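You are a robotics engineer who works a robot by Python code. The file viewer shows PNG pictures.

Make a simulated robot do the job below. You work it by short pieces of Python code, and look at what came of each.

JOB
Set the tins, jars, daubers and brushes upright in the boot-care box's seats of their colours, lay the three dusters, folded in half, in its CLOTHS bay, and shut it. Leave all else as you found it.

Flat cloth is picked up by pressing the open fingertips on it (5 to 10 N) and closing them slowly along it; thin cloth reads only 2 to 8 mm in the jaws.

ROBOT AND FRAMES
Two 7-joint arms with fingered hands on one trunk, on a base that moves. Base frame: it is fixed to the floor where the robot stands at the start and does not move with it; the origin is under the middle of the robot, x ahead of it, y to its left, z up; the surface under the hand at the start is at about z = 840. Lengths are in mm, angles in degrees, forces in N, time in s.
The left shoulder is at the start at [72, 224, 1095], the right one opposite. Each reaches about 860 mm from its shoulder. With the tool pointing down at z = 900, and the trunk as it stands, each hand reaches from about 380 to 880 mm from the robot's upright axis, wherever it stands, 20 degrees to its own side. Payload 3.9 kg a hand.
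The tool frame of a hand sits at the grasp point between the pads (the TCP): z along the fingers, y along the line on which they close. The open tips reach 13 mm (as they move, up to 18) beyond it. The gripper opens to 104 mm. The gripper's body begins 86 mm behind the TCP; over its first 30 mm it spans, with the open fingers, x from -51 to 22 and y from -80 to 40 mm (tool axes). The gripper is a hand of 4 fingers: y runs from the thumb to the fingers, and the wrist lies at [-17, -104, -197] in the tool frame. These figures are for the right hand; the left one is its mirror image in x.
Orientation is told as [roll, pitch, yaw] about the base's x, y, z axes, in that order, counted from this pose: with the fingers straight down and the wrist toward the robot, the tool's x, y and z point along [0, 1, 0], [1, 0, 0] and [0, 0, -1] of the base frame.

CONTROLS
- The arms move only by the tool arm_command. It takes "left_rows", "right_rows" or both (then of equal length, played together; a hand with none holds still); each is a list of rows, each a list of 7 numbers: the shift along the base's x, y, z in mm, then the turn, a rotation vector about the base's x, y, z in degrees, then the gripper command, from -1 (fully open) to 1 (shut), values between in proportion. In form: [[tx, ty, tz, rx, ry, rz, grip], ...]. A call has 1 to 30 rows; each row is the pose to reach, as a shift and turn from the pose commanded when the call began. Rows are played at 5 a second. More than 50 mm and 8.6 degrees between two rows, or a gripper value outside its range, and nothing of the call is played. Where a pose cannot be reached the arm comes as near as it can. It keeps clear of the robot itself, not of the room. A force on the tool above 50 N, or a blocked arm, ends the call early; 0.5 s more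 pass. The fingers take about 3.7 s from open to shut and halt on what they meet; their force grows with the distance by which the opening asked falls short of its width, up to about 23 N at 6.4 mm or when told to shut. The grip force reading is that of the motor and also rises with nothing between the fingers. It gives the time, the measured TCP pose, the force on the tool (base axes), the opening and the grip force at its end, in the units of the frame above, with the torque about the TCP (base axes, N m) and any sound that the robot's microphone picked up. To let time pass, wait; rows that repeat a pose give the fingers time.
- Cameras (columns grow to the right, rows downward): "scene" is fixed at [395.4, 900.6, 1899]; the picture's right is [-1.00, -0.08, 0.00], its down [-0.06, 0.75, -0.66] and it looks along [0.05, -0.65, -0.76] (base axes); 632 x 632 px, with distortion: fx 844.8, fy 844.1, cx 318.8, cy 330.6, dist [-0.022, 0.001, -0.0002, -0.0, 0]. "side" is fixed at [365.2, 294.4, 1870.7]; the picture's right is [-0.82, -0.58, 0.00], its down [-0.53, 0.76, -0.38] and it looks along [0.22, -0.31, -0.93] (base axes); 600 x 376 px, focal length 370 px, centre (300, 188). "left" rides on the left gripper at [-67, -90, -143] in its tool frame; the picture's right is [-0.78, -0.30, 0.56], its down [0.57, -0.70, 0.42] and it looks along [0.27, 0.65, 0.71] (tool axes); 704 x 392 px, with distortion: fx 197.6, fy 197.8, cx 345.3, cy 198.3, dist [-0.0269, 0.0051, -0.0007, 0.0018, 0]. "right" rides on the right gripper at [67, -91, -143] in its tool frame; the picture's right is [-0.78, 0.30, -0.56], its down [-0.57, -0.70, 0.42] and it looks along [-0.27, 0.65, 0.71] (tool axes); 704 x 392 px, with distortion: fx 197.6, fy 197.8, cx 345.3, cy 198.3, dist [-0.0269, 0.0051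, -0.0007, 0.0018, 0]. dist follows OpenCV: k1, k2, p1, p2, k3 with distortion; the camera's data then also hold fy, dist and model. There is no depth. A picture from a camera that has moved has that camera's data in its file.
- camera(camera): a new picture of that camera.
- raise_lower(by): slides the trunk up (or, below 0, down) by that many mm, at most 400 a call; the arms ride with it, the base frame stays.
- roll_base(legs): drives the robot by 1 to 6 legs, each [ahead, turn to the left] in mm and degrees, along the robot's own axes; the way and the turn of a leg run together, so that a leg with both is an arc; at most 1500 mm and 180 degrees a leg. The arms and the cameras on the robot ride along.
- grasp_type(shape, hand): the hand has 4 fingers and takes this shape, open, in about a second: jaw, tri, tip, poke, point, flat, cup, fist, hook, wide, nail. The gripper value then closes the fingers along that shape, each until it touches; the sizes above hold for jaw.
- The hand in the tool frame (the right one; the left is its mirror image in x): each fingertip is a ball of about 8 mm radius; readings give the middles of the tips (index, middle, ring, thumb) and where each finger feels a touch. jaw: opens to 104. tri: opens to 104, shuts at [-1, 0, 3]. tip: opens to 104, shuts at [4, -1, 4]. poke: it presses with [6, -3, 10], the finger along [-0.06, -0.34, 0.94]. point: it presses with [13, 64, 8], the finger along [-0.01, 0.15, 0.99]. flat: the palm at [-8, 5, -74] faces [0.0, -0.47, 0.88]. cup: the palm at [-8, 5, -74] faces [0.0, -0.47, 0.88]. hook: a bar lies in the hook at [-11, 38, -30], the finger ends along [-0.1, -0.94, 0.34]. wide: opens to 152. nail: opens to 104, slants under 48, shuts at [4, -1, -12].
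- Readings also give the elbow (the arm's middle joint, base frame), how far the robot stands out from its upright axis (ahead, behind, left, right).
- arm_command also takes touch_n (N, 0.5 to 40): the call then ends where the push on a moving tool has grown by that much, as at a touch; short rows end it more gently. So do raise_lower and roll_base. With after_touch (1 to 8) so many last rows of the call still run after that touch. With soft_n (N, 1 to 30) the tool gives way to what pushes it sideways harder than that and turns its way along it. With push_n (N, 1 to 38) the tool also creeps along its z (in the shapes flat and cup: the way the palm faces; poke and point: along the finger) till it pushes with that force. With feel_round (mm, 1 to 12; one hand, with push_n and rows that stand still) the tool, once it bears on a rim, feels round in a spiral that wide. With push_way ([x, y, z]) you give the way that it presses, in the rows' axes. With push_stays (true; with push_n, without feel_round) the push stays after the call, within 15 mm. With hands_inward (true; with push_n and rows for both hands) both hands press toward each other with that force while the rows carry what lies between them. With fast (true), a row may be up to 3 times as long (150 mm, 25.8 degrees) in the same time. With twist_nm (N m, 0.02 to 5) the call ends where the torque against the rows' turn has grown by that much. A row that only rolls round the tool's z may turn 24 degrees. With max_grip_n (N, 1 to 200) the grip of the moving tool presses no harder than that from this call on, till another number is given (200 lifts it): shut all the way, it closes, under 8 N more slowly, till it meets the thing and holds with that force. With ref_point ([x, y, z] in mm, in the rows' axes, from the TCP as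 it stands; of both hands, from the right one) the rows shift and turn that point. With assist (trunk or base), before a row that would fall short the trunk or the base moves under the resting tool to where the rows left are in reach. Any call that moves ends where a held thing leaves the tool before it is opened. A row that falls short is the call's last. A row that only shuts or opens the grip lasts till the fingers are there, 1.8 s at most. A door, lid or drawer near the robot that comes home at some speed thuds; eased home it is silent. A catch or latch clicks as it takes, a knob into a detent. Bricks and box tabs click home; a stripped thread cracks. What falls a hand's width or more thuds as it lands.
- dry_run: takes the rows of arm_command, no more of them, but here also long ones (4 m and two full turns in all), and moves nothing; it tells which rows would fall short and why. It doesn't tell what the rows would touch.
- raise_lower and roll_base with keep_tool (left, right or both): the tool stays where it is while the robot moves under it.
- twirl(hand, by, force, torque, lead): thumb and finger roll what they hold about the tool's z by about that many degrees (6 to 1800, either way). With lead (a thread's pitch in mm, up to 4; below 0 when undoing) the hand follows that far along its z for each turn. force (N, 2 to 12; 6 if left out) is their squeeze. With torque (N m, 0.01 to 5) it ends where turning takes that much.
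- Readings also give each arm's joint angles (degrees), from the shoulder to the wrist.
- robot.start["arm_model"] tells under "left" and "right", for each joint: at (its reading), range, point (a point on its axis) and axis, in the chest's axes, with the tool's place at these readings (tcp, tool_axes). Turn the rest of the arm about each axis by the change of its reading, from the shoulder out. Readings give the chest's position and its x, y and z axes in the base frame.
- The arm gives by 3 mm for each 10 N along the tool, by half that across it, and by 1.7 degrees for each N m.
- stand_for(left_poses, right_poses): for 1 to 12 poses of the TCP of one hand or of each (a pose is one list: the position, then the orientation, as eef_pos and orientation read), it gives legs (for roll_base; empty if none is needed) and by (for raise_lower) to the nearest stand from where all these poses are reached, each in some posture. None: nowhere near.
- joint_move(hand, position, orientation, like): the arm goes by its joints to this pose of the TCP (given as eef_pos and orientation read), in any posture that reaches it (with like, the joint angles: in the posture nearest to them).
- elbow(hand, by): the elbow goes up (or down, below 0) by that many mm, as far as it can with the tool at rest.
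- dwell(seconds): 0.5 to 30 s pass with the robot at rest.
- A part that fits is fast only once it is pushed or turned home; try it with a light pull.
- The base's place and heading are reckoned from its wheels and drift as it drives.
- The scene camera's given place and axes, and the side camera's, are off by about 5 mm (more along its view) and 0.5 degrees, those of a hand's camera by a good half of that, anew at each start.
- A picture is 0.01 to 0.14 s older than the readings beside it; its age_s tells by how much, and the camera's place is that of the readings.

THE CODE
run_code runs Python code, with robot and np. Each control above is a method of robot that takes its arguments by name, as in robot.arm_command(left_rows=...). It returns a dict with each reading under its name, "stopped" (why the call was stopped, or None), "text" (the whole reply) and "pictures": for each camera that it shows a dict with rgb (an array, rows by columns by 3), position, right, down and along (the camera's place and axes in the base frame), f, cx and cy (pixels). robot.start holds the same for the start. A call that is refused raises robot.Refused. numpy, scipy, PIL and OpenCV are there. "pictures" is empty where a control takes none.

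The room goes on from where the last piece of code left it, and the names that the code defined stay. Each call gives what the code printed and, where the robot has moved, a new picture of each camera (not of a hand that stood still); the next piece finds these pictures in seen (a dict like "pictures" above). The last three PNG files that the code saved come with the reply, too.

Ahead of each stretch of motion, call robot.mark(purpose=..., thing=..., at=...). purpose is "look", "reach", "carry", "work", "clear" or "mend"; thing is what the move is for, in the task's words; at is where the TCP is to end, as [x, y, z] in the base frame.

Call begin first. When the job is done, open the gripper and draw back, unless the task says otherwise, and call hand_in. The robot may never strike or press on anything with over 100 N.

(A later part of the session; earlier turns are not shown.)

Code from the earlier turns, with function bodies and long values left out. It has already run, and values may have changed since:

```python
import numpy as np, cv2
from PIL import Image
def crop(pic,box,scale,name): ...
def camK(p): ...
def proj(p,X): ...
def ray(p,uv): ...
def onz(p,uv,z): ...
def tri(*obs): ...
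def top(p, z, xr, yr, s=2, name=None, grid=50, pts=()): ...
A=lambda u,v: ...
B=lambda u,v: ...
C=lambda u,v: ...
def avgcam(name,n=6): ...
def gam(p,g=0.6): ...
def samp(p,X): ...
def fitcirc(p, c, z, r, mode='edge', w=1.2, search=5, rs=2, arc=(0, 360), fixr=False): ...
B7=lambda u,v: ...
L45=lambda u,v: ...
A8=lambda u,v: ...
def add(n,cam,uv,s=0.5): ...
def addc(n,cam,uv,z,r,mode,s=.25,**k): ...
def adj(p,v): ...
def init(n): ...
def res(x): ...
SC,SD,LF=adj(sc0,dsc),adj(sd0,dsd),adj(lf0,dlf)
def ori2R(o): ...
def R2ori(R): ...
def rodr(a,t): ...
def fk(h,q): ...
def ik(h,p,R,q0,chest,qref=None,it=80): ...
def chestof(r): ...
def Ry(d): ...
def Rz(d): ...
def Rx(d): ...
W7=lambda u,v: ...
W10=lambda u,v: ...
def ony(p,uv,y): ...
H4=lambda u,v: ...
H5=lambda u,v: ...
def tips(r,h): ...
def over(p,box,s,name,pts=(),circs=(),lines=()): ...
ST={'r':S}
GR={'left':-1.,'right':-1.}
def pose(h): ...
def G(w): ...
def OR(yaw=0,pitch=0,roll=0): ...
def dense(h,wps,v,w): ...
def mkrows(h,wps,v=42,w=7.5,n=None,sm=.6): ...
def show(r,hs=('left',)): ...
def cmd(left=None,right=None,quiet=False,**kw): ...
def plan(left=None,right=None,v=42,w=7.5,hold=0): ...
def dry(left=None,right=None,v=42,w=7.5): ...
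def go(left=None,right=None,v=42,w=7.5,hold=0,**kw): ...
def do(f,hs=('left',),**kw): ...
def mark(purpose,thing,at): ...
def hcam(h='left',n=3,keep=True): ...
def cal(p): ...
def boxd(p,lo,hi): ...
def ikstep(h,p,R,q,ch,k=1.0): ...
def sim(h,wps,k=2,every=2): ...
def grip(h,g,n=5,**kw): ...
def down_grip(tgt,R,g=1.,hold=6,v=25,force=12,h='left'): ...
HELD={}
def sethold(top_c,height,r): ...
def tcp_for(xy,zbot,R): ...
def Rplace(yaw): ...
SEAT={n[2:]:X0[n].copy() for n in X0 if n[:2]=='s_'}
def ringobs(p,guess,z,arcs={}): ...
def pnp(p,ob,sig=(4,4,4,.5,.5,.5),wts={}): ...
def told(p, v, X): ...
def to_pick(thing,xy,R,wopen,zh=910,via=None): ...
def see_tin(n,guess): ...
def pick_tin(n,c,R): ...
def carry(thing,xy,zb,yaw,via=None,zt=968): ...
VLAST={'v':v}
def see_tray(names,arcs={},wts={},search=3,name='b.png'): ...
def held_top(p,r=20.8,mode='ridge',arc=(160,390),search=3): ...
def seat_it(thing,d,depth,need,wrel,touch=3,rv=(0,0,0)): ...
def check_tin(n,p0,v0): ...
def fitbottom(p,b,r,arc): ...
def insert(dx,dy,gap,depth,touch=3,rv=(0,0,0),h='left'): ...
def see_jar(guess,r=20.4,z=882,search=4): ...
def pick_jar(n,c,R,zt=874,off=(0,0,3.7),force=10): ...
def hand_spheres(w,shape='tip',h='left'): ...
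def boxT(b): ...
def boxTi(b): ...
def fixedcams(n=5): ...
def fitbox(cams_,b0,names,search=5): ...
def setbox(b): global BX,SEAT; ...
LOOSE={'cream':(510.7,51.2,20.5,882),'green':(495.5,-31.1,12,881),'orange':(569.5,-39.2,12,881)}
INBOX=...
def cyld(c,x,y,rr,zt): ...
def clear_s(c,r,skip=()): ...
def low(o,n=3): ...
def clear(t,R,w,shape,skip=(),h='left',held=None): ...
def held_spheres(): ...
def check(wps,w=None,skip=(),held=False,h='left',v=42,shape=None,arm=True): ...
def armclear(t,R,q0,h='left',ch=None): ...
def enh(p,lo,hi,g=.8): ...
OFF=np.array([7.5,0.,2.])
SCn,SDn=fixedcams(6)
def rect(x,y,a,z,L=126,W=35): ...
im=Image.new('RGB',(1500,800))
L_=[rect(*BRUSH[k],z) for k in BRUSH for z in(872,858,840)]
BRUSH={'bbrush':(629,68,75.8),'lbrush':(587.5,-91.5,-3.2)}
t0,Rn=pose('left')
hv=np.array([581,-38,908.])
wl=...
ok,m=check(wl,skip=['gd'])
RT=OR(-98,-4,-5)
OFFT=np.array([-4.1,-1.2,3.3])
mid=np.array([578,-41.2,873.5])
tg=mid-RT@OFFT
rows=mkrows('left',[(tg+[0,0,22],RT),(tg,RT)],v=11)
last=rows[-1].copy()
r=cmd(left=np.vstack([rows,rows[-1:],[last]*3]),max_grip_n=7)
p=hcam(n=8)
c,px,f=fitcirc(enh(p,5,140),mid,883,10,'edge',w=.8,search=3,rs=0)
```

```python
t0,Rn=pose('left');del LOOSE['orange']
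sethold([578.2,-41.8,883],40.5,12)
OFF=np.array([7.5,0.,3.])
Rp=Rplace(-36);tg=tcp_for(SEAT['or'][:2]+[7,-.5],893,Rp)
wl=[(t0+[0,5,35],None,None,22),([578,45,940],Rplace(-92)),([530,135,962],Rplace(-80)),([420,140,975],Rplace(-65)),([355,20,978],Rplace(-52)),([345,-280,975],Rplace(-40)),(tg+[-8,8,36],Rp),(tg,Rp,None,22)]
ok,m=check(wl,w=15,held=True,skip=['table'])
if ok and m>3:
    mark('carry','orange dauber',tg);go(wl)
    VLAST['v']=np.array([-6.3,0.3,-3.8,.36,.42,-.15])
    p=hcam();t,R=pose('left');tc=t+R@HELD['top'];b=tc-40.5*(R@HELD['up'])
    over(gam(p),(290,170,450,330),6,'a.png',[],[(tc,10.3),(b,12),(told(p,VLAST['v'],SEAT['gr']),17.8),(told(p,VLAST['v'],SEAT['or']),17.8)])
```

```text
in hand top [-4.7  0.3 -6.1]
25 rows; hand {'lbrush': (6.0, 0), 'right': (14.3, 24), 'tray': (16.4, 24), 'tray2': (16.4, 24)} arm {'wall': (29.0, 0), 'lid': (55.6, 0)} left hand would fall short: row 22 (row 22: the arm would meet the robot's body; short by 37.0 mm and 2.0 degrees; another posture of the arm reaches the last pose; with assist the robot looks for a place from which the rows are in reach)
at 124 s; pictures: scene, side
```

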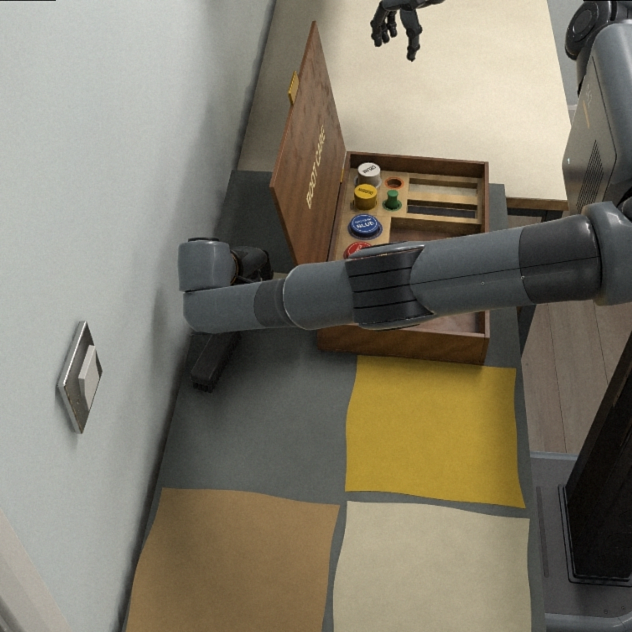

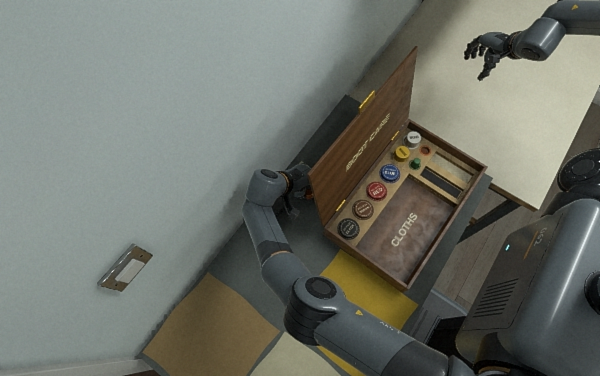

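```python
Rp=Rplace(-37);tg=tcp_for(SEAT['or'][:2]+[7,-.5],893,Rp)
wl=[(t0+[0,5,35],None,None,22),([578,45,940],Rplace(-92)),([530,135,962],Rplace(-80)),([420,140,975],Rplace(-68)),([378,20,978],Rplace(-60)),([378,-270,972],Rplace(-52)),(tg+[3,8,30],Rplace(-42)),(tg,Rp,None,18)]
ok,m=check(wl,w=15,held=True,skip=['table'])
if ok and m>3:
    mark('carry','orange dauber',tg);go(wl)
    VLAST['v']=np.array([-6.3,0.3,-3.8,.36,.42,-.15])
    p=hcam();t,R=pose('left');tc=t+R@HELD['top'];b=tc-40.5*(R@HELD['up'])
    over(gam(p),(290,170,450,330),6,'a.png',[],[(tc,10.3),(b,12),(told(p,VLAST['v'],SEAT['gr']),17.8),(told(p,VLAST['v'],SEAT['or']),17.8)])
```

```text
25 rows; hand {'lbrush': (6.0, 0), 'right': (14.1, 24), 'tray': (16.4, 24), 'tray2': (16.4, 24)} arm {'wall': (29.0, 0), 'lid': (55.6, 0)} left hand would fall short: row 21 (row 21: the arm would meet the robot's body; short by 9.0 mm and 1.0 degrees; another posture of the arm reaches the last pose; with assist the robot looks for a place from which the rows are in reach)
at 124 s; pictures: scene, side
```

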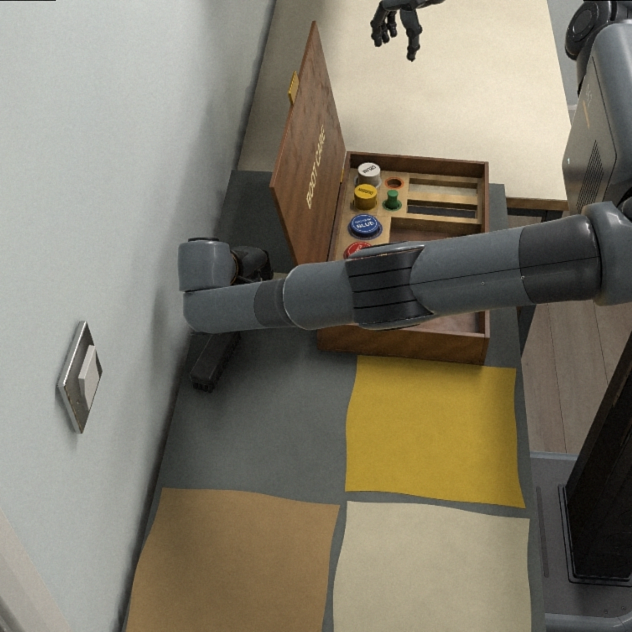

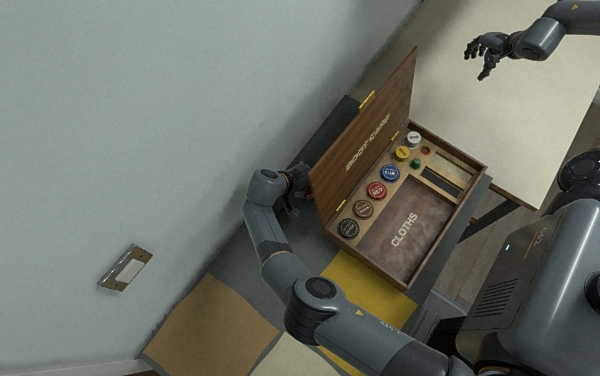

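```python
for z,vv,yl in((960,30,-55),(955,25,-62),(950,20,-68)):
    wl=[(t0+[0,5,35],None,None,22),([578,45,940],Rplace(-92)),([530,135,962],Rplace(-80)),([420,140,972],Rplace(-70)),([378,20,972],Rplace(-66)),([378,-200,z+3],Rplace(yl-3)),([378,-310,z],Rplace(yl),None,vv),(tg+[2,5,20],Rplace(-44),None,18),(tg,Rp,None,15)]
    ok,m=check(wl,w=15,held=True,skip=['table'])
    if ok and m>3:break
if ok and m>3:
    mark('carry','orange dauber',tg);go(wl)
    VLAST['v']=np.array([-6.3,0.3,-3.8,.36,.42,-.15])
    p=hcam();t,R=pose('left');tc=t+R@HELD['top'];b=tc-40.5*(R@HELD['up'])
    over(gam(p),(290,170,450,330),6,'a.png',[],[(tc,10.3),(b,12),(told(p,VLAST['v'],SEAT['gr']),17.8),(told(p,VLAST['v'],SEAT['or']),17.8)])
```

```text
27 rows; hand {'lbrush': (6.0, 0), 'right': (14.1, 26), 'tray': (16.4, 26), 'tray2': (16.4, 26)} arm {'wall': (29.0, 0), 'lid': (55.6, 0)} left hand would fall short: row 22 (row 22: the arm would meet the robot's body; short by 9.0 mm and 1.0 degrees; another posture of the arm reaches the last pose; with assist the robot looks for a place from which the rows are in reach)
28 rows; hand {'lbrush': (6.0, 0), 'right': (14.1, 27), 'gd': (16.2, 23), 'tray': (16.4, 27)} arm {'wall': (29.0, 0), 'lid': (55.6, 0)} left hand would fall short: row 23 (row 23: the arm would meet the robot's body; short by 18.0 mm and 2.0 degrees; another posture of the arm reaches the last pose; with assist the robot looks for a place from which the rows are in reach)
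30 rows; hand {'lbrush': (6.0, 0), 'gd': (12.6, 24), 'right': (14.1, 29), 'tray': (16.4, 29)} arm {'wall': (29.0, 0), 'lid': (55.6, 0)} 
left t 132.0 pos [370.3, -356.5, 926.6] ori [-4.8, -4.0, -37.0] F [0.1, 0.0, -0.1] T [0.0, 0.0, -0.01] w 15.6 gf 7.1 elb [332.0, 77.1, 1206.1]
    left_touch: [[-7.8, 7.1, 2.3], -, -, [-1.7, -11.2, 3.2]]
at 132 s; pictures: scene, left, side, a.png
```

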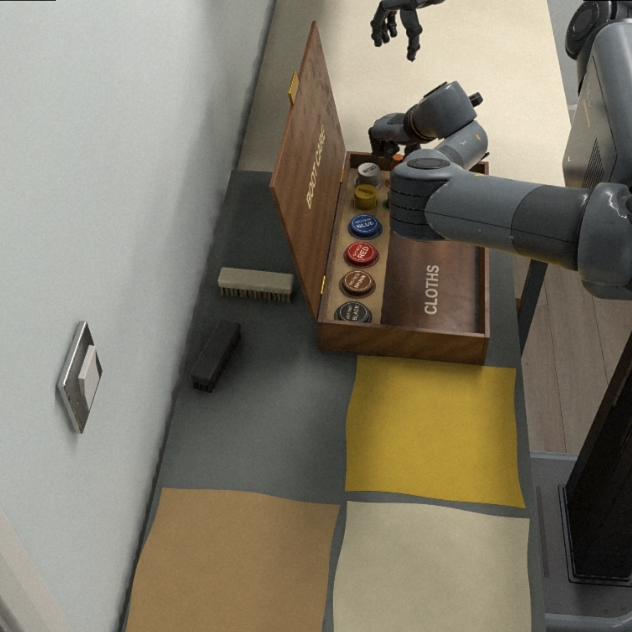

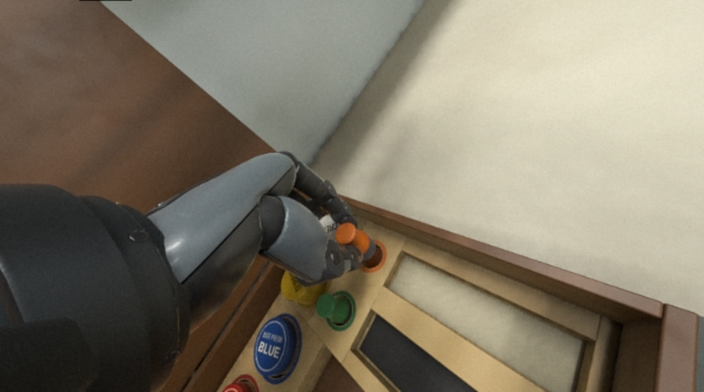

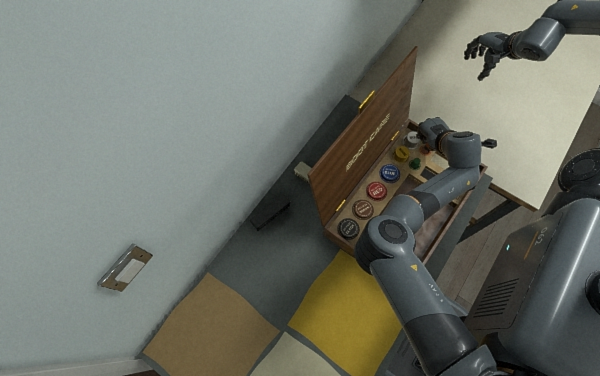

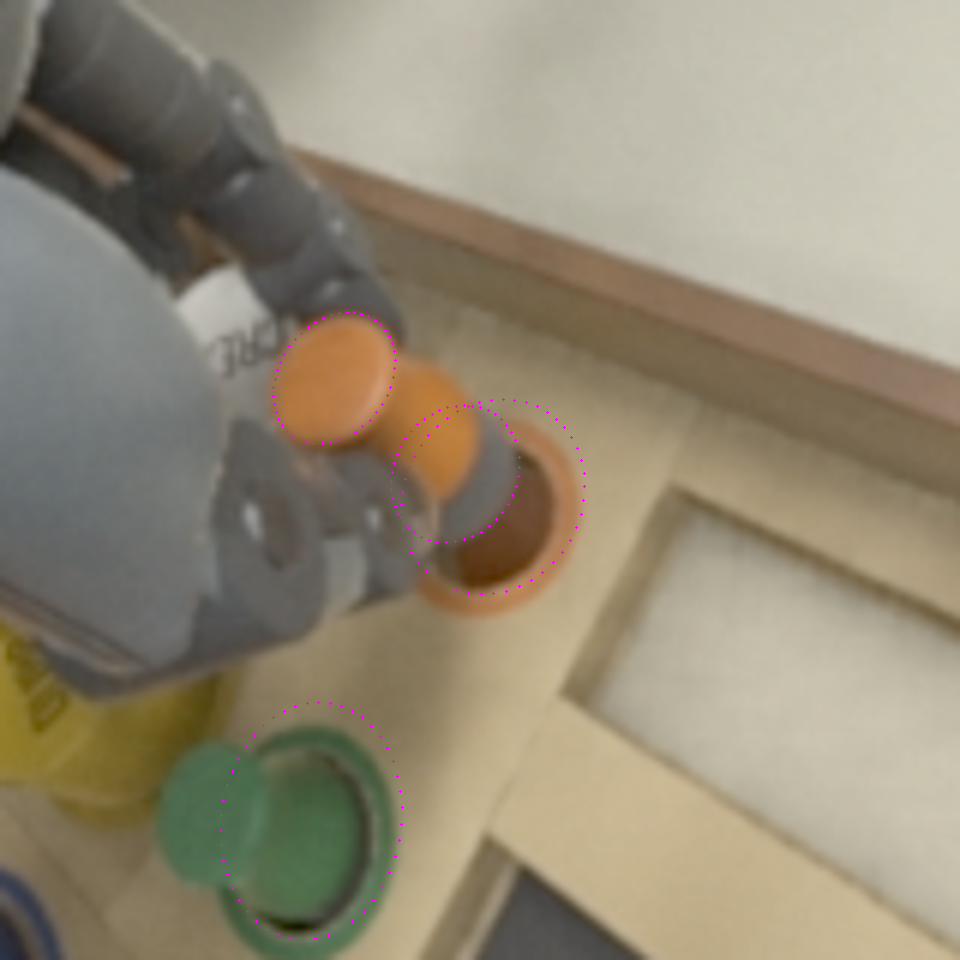

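```python
VLAST['v']=np.array([-6.3,-3,-3,.2,.42,-.15])
p,v=see_tray(['or','gr','blue'],{'or':(110,270),'gr':(100,290),'blue':(130,290)},wts={'or':.3,'gr':.3,'blue':.4},search=3)
X=told(p,v,SEAT['or']);print(X,b,fitbottom(p,b,12,(130,240)),fitcirc(p,tc,tc[2],10,'edge',w=.7,search=2,rs=0)[::2],tc)
over(gam(p),(325,210,395,280),12,'a.png',[],[(tc,10),(b,12),(X,17.8),(X,13)])
```

```text
pnp [-5.58, -2.52, -3.77, 0.15, 0.33, -0.22] res [ 0.3  0.4 -0.1 -0.5 -0.2  0.2]
or [ 0.2 -0.1  0. ] 6.8
gr [-0.   0.1  0. ] 8.8
blue [ 0.1 -0.   0. ] 7.5
pnp [-5.55, -2.37, -3.74, 0.1, 0.35, -0.22] res [ 0.3  0.4 -0.1 -0.4 -0.1  0.2]
[ 367.1 -357.2  878. ] [ 367.7 -359.7  892.6] (array([ 368.1, -359.2,   12. ]), np.float64(5.5)) (array([ 367.6, -359.6,   10.1]), np.float64(7.158108234405518)) [ 367.7 -359.8  933.1]
at 132 s; pictures: b.png, a.png
```

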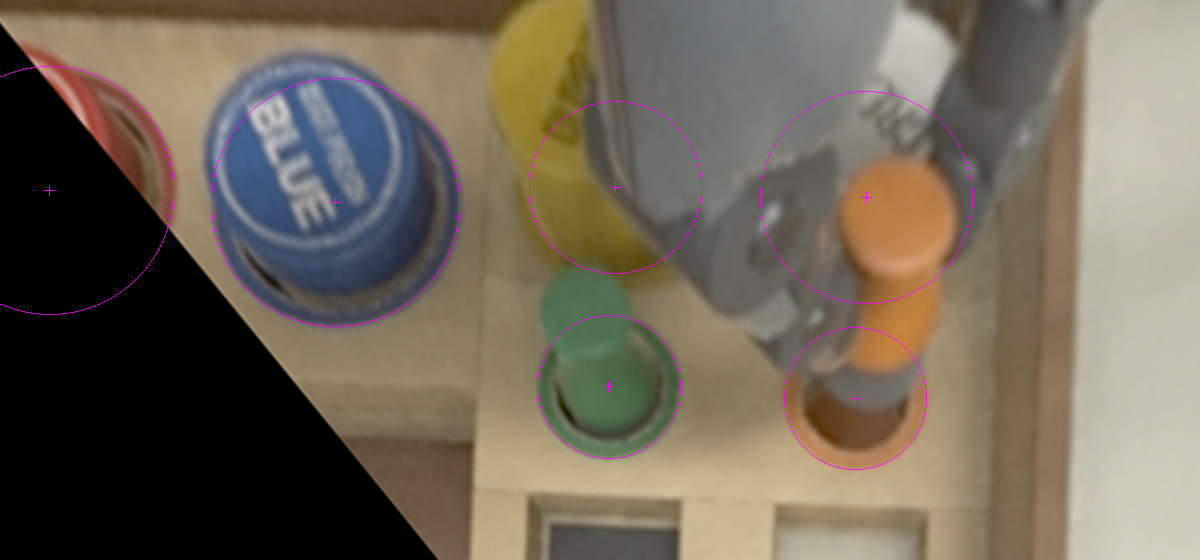

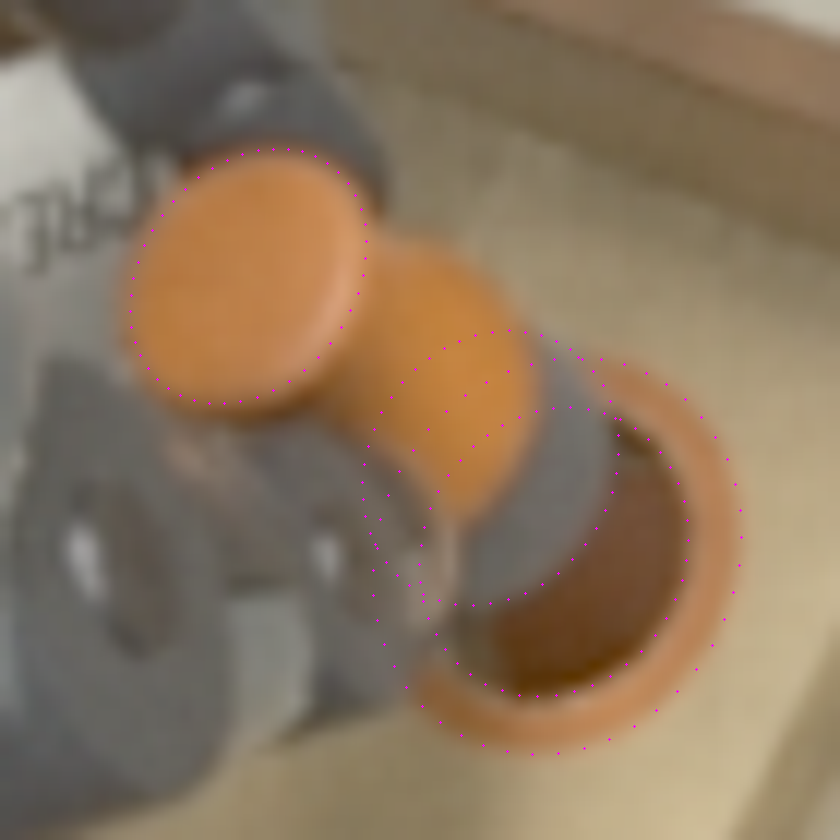

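```python
d=X-np.array([367.8,-359.5,892.6])
print(robot.dry_run(left_rows=[[d[0],d[1],-z,0,0,0,1] for z in(5,10,15,20,26)])['text'].split('\n')[0])
ok=seat_it('orange dauber',d,11,6,25,touch=2)
p2=hcam();over(gam(p2),(290,170,450,330),5,'a.png',[],[(X+[0,0,26.5],10.3)])
```

```text
every row is in reach
STOPPED: stopped in row 8 (left hand): the force on the tool changed by as much as was asked; the commanded pose now lies on the row's line, as far along as the tool got
left t 134.2 pos [368.6, -355.2, 907.6] ori [-4.8, -4.0, -37.1] F [0.1, 0.3, 1.0] T [-0.01, 0.01, -0.02] w 15.8 gf 6.9 elb [328.1, 76.8, 1195.2]
    left_touch: [[-7.1, 7.4, 3.2], -, -, [-2.1, -9.8, 3.6]]
moved [ -1.7   1.3 -19. ] into seat 4.4
NOT IN
at 134 s; pictures: scene, left, side, a.png
```

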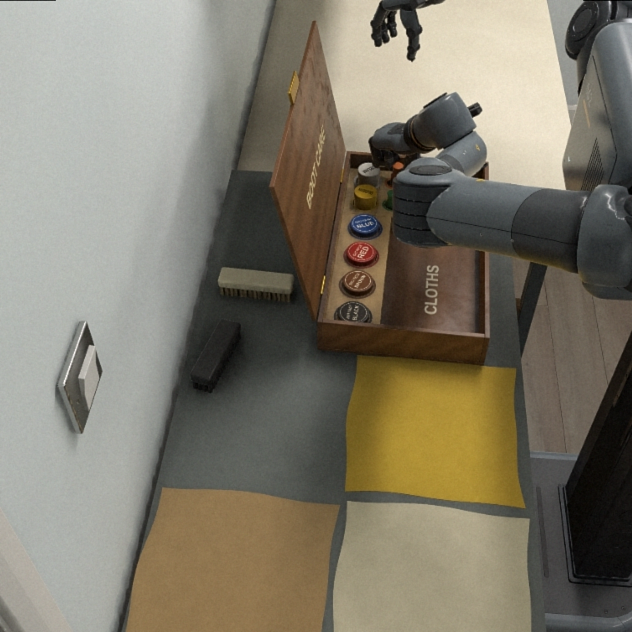

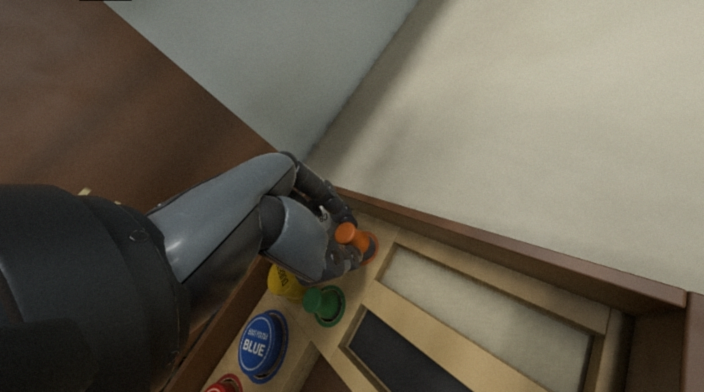

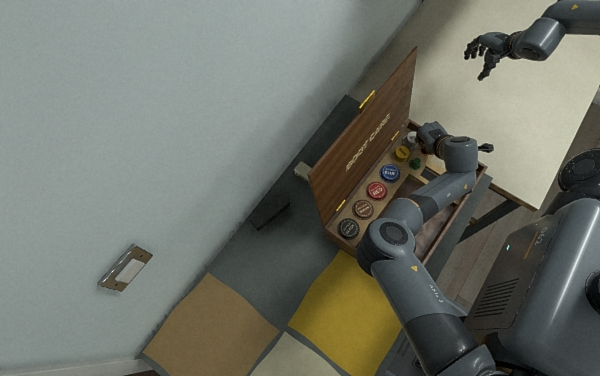

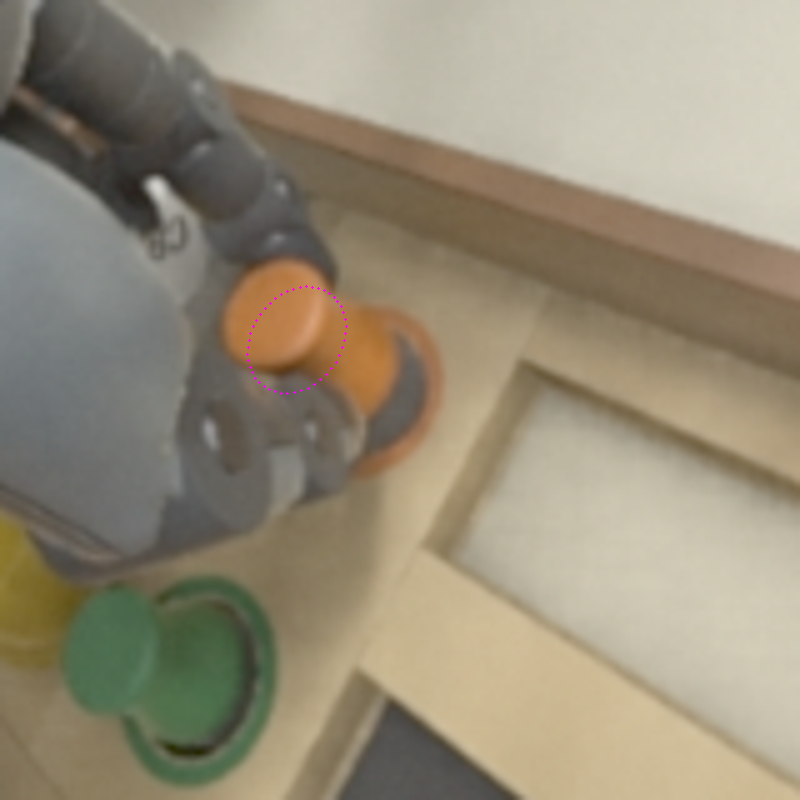

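```python
p,v=see_tray(['or','gr','blue'],{'or':(130,260),'gr':(100,290),'blue':(130,290)},wts={'or':.3,'gr':.3,'blue':.4},search=2)
p=hcam(n=10);X=told(p,v,SEAT['or']);t,R=pose('left');tc=t+R@HELD['top'];b=tc-40.5*(R@HELD['up'])
print(X,b,fitcirc(p,tc,tc[2],10,'edge',w=.7,search=2,rs=0)[::2],tc)
im=Image.new('RGB',(1680,840));im.paste(over(gam(p),(325,210,395,280),12,None,[],[(tc,10),(b,12),(b+[0,0,15.5],12),(X,17.8),(X,13)]),(0,0));im.paste(over(gam(p),(325,210,395,280),12,None),(840,0));im.save('a.png')
```

```text
pnp [-5.53, -2.52, -3.78, 0.08, 0.34, -0.1] res [ 0.3  0.3 -0.1 -0.4 -0.1  0.2]
or [0.1 0.  0. ] 6.4
gr [-0.1  0.1  0. ] 8.4
blue [ 0.  -0.1  0. ] 7.5
pnp [-5.56, -2.47, -3.63, 0.06, 0.35, -0.1] res [ 0.3  0.3 -0.1 -0.4 -0.   0.2]
[ 367.  -357.1  877.9] [ 365.9 -358.4  873.6] (array([ 366.7, -358.6,   10.1]), np.float64(7.43799352645874)) [ 366.  -358.4  914.1]
at 134 s; pictures: b.png, a.png
```

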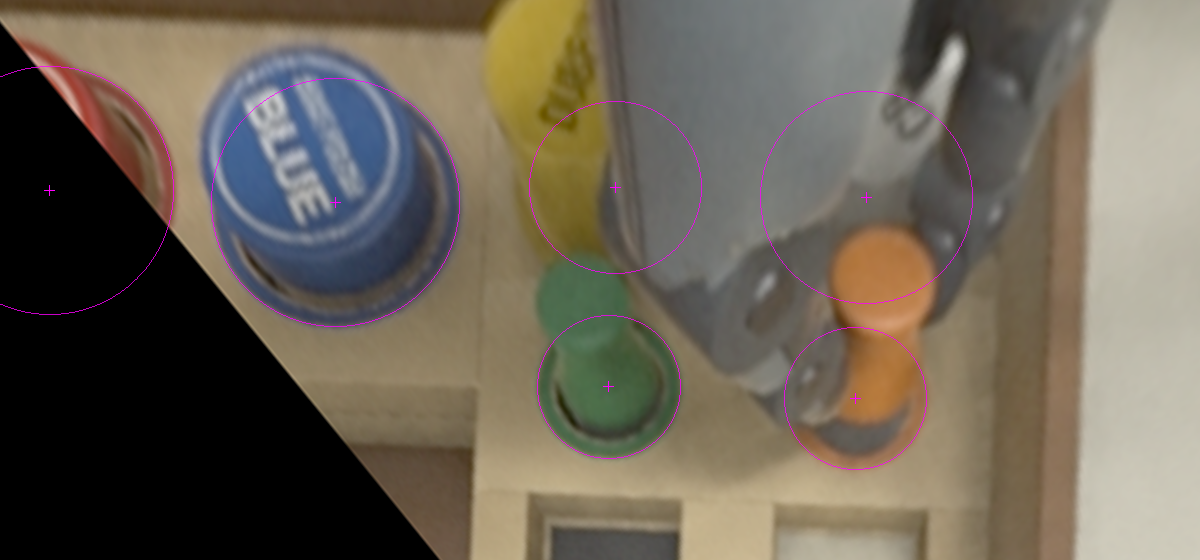

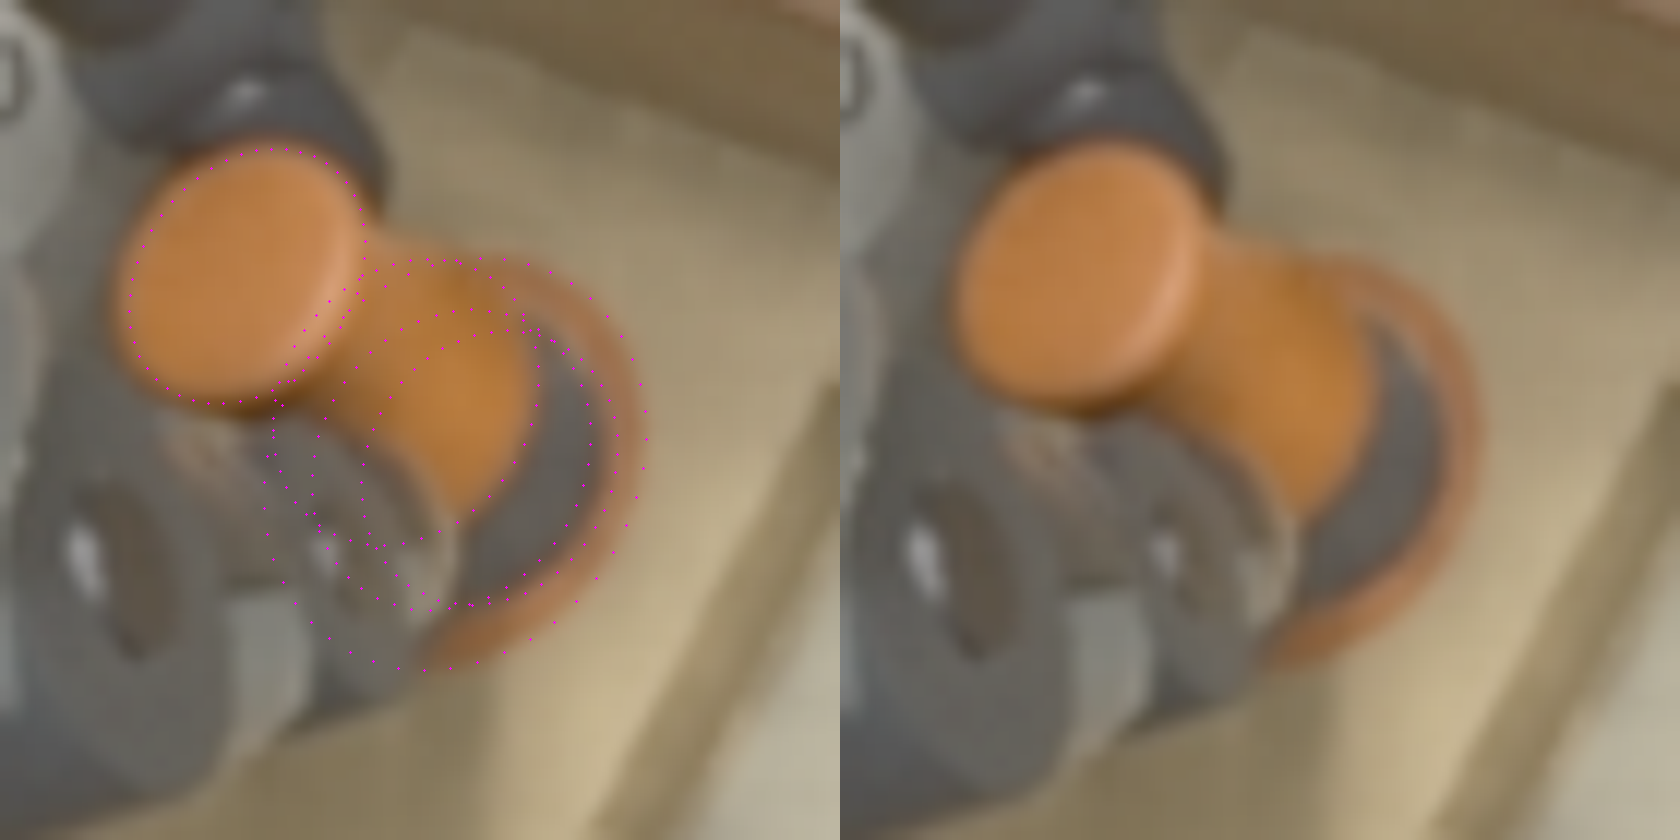

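```python
cf=fitcirc(p,[365.5,-357.8],877.9,12,'edge',w=.6,search=2,rs=0,arc=(130,240),fixr=True)[0];print(cf,X)
dd=X[:2]-cf[:2];print(dd)
dd=np.clip(dd,-3,3)
t0=pose('left')[0];mark('mend','orange dauber',t0+[*dd,-10])
r=cmd(left=[[dd[0]*.3,dd[1]*.3,2,0,0,0,1],[*dd,2,0,0,0,1]]+[[*dd,-z,0,0,0,1] for z in(0,2,4,6,8,10)],touch_n=2.5)
print(pose('left')[0]-t0)
p2=hcam();over(gam(p2),(325,210,395,280),10,'a.png')
```

```text
[ 364.2 -357.5   12. ] [ 367.  -357.1  877.9]
[2.7 0.4]
left t 136.2 pos [371.8, -353.7, 897.6] ori [-4.8, -4.0, -37.1] F [-0.1, 0.4, -0.1] T [-0.06, -0.02, -0.03] w 15.7 gf 6.8 elb [325.8, 77.0, 1189.1]
    left_touch: [[-6.6, 6.7, 2.7], -, -, [-1.1, -9.9, 2.4]]
[  3.2   1.5 -10. ]
at 136 s; pictures: scene, left, side, a.png
```

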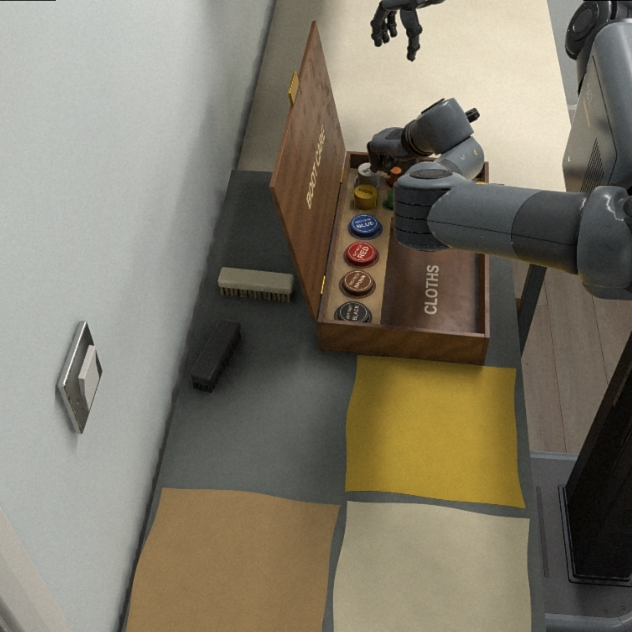

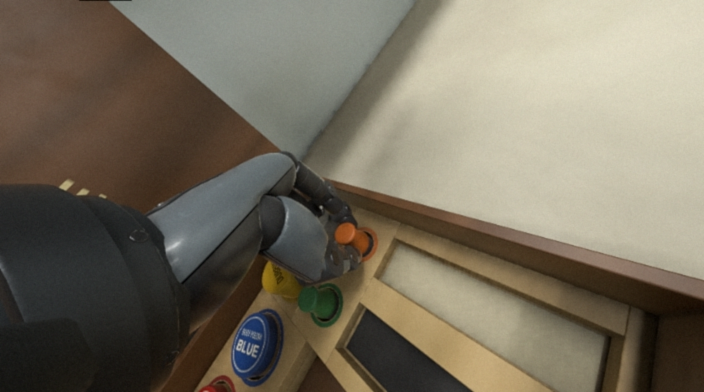

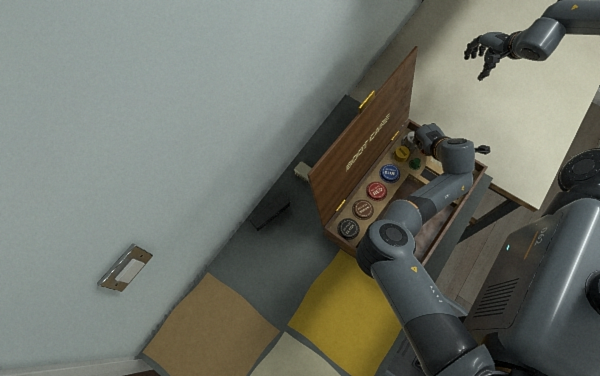

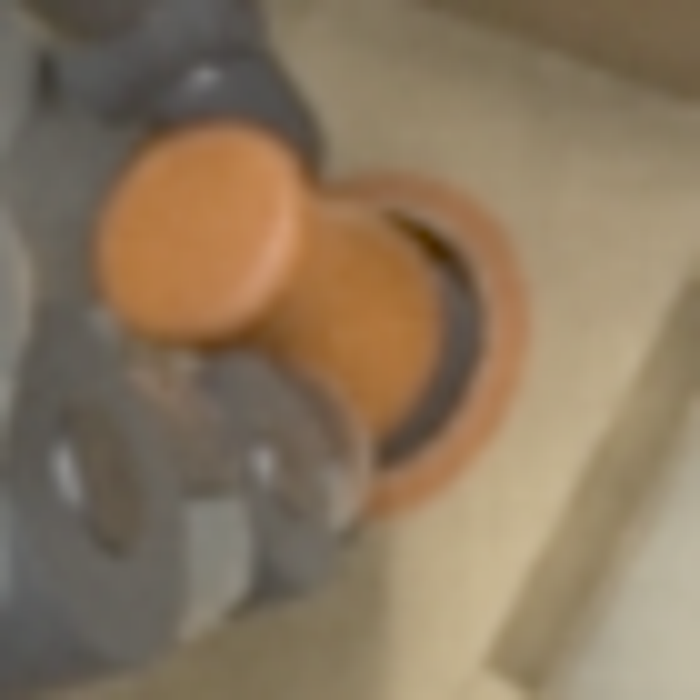

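```python
mark('clear','orange dauber',pose('left')[0]+[0,0,1.5])
cmd(left=[[0,0,.5,0,0,0,G(25)],[0,0,1,0,0,0,G(25)],[0,0,1.5,0,0,0,G(25)]])
p2=hcam();over(gam(p2),(290,170,450,330),5,'a.png',[],[(X+[0,0,26],10.3)])
INBOX['od']=(358.4,-363.3,11,900);OFF=np.array([8,-1,2.5])
for dx in(0,8,15):
  for pit,rol in((-6,0),(-6,-4),(-6,-8),(-10,-4)):
    R=OR(-93.2,pit,rol);mid=np.array([587.5+dx,-91.5-dx*.056,872-7])+OFF;t=mid-R@[0,-1,3.5]
    print(dx,pit,rol,clear(t,R,50,'tri',['lbrush','table']),clear(t+[0,0,25],R,50,'tri',['lbrush','table'])['lid'],armclear(t,R,[70,20,-30,70,110,-70,-50]))
```

```text
left t 137.9 pos [371.6, -354.2, 899.2] ori [-4.7, -4.0, -37.1] F [-0.2, 0.2, 0.1] T [-0.03, -0.03, -0.01] w 26.2 gf 0.0 elb [326.0, 77.0, 1190.0]
0 -6 0 {'lid': -8.4, 'wall': 41.6, 'bbrush': 54.4} -14.3 ({'lid': 11.1}, array([ 55.,  14., -51.,  60.,  85., -61., -56.]), np.float64(0.0))
0 -6 -4 {'lid': 1.4, 'wall': 27.7, 'bbrush': 54.1} -4.5 ({'lid': 13.9}, array([ 57.,  10., -49.,  53.,  88., -65., -59.]), np.float64(0.0))
0 -6 -8 {'lid': 11.6, 'wall': 14.0, 'bbrush': 53.7} 5.8 ({'lid': 12.2}, array([ 61.,   6., -46.,  42.,  89., -69., -62.]), np.float64(0.0))
0 -10 -4 {'lid': 4.8, 'wall': 27.0, 'bbrush': 51.4} -0.7 ({'lid': 23.2}, array([ 56.,  10., -46.,  52.,  89., -65., -63.]), np.float64(0.0))
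8 -6 0 {'lid': -0.6, 'wall': 33.6, 'bbrush': 52.9} -6.5 ({'lid': 12.5}, array([ 56.,  12., -50.,  56.,  86., -61., -59.]), np.float64(0.0))
8 -6 -4 {'lid': 9.1, 'wall': 19.7, 'bbrush': 52.6} 3.3 ({'lid': 15.9}, array([ 59.,   8., -47.,  48.,  88., -65., -62.]), np.float64(0.0))
8 -6 -8 {'wall': 6.0, 'lid': 19.4, 'bbrush': 52.3} 13.6 ({'wall': 6.1}, array([ 64.,   3., -43.,  34.,  89., -70., -67.]), np.float64(0.0))
8 -10 -4 {'lid': 12.3, 'wall': 19.0, 'bbrush': 49.9} 6.7 ({'wall': 19.1}, array([ 58.,   8., -44.,  47.,  90., -65., -65.]), np.float64(0.0))
15 -6 0 {'lid': 6.2, 'wall': 26.6, 'bbrush': 51.6} 0.3 ({'lid': 14.1}, array([ 58.,  10., -49.,  52.,  86., -62., -61.]), np.float64(0.0))
15 -6 -4 {'wall': 12.7, 'lid': 16.0, 'bbrush': 51.3} 10.1 ({'lid': 12.2}, array([ 61.,   6., -46.,  42.,  88., -66., -64.]), np.float64(0.0))
15 -6 -8 {'wall': -1.0, 'lid': 26.2, 'bbrush': 51.0} 20.4 ({'lid': -1.3}, array([ 70.,  -2., -40.,  21.,  90., -70., -73.]), np.float64(1.3))
15 -10 -4 {'wall': 12.0, 'lid': 18.9, 'bbrush': 48.7} 13.2 ({'wall': 12.1}, array([ 60.,   6., -43.,  42.,  90., -66., -68.]), np.float64(0.0))
at 138 s; pictures: scene, left, side, a.png
```

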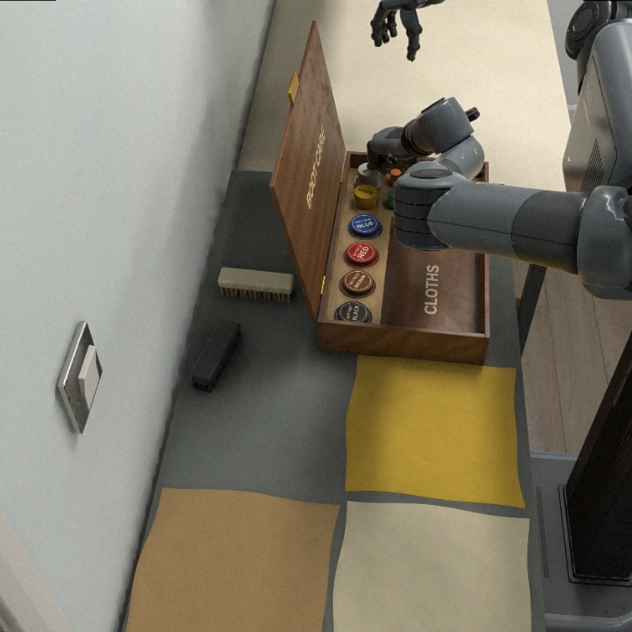

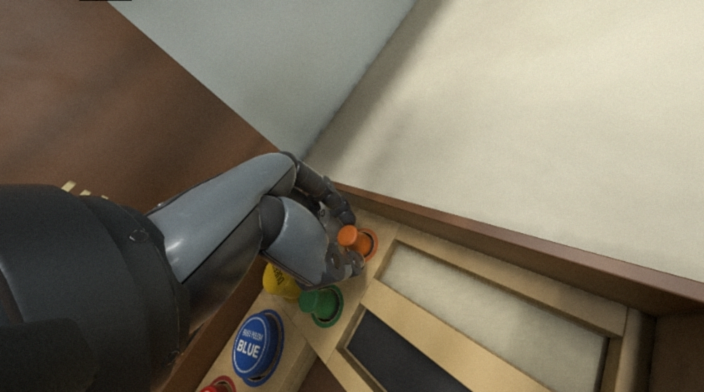

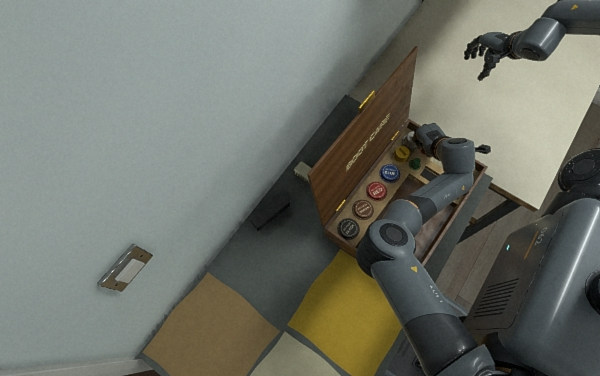

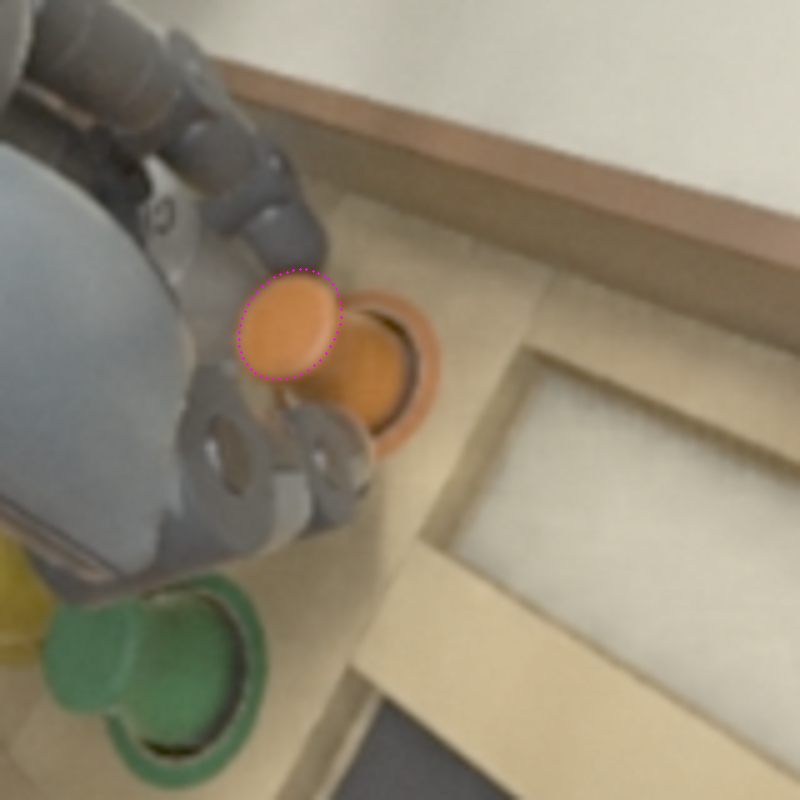

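```python
print('housing edge earlier',onz(SC,(175,255),1105),onz(SC,(178,300),1120))
t0,Rn=pose('left')
wl=[(t0+[-2,2,38],None,None,22),([360,-300,962],OR(-55,-5,-5),None,30),([345,-150,975],OR(-65,-6,-5),-.4),([345,-20,978],OR(-68,-7,-5),-1)]
ok,m=check(wl,skip=['od'])
if ok and m>1:
    mark('reach','light brush',[605,-80,900]);go(wl)
    do(robot.grasp_type,shape='tri',hand='left');GR['left']=-1
    RT=OR(-93.2,-8,-4.5);hv=np.array([605,-72,898.])
    wl=[([365,110,975],OR(-70,-8,-5),G(75)),([440,160,965],OR(-75,-8,-5),G(60)),([570,125,935],OR(-86,-8,-4.5),G(52)),([603,20,910],RT),(hv,RT,None,25)]
    ok,m=check(wl)
```

```text
housing edge earlier [ 656.9  100.  1105. ] [ 632.4  194.8 1120. ]
13 rows; hand {'right': (6.8, 0), 'wj': (7.1, 0), 'tray2': (11.9, 0), 'tray': (14.6, 0)} arm {'lid': (127.5, 4), 'front': (156.7, 0)} 
left t 141.0 pos [345.3, -20.0, 978.1] ori [-4.8, -6.9, -68.2] F [0.1, 0.0, -0.2] T [-0.03, 0.0, -0.02] w 92.8 gf 0.1 elb [293.0, 426.9, 1304.1]
left t 142.0 pos [345.1, -20.1, 978.0] ori [-4.9, -6.8, -68.1] F [0.2, 0.2, 0.0] T [-0.03, 0.01, -0.03] w 100.1 gf 0.1 elb [292.9, 426.0, 1304.0]
17 rows; hand {'bbrush': (13.7, 13), 'lid': (14.8, 16), 'lbrush': (15.0, 16), 'wall': (16.4, 16)} arm {'wall': (16.6, 16), 'lid': (45.7, 16)}
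at 142 s; pictures: scene, left, side
```

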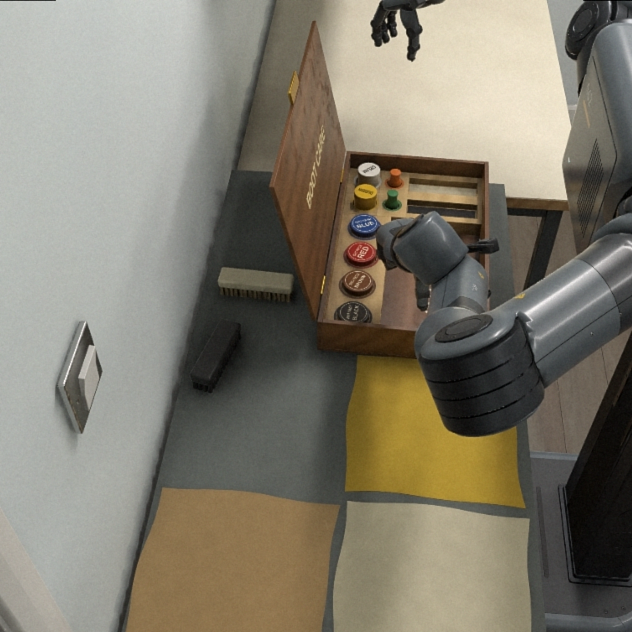

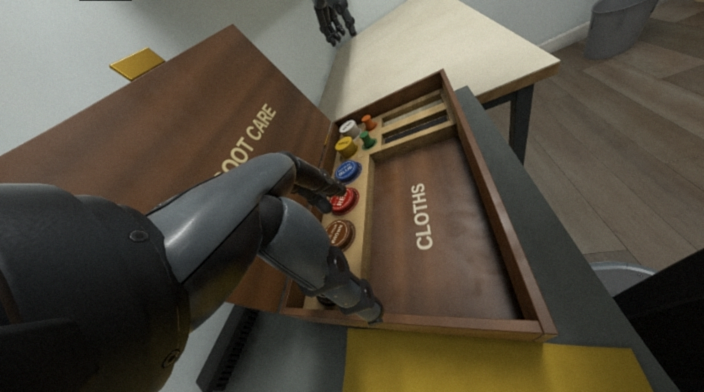

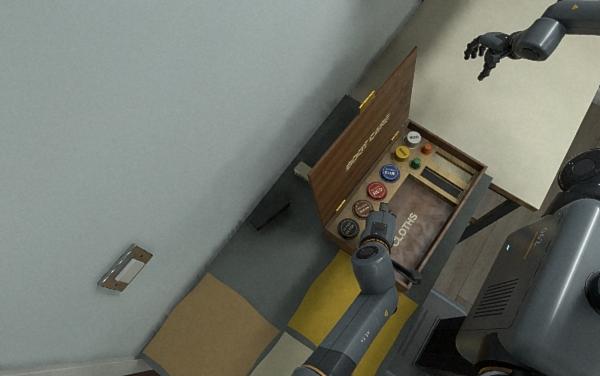

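```python
go(wl);print(ST['r']['left_fingertips'])
p=hcam(n=8)
over(gam(p,.5),(290,150,430,310),6,'a.png',p['tips'],[],[rect(*BRUSH['lbrush'],z,123)+OFF for z in(872,858,840)])
top(gam(p,.5),874.5,(510,680),(-160,-30),6,'b.png',grid=10)
```

```text
left t 146.0 pos [604.9, -71.7, 898.4] ori [-4.8, -8.4, -93.3] F [0.1, 0.5, 0.0] T [-0.07, 0.0, 0.0] w 52.6 gf 0.1 elb [375.2, 218.9, 1224.0]
[[-10.0, 33.2, 4.2], [10.9, 34.4, 3.7], [30.2, -6.9, -54.2], [0.3, -35.7, 3.4]]
at 146 s; pictures: scene, left, side, a.png, b.png
```

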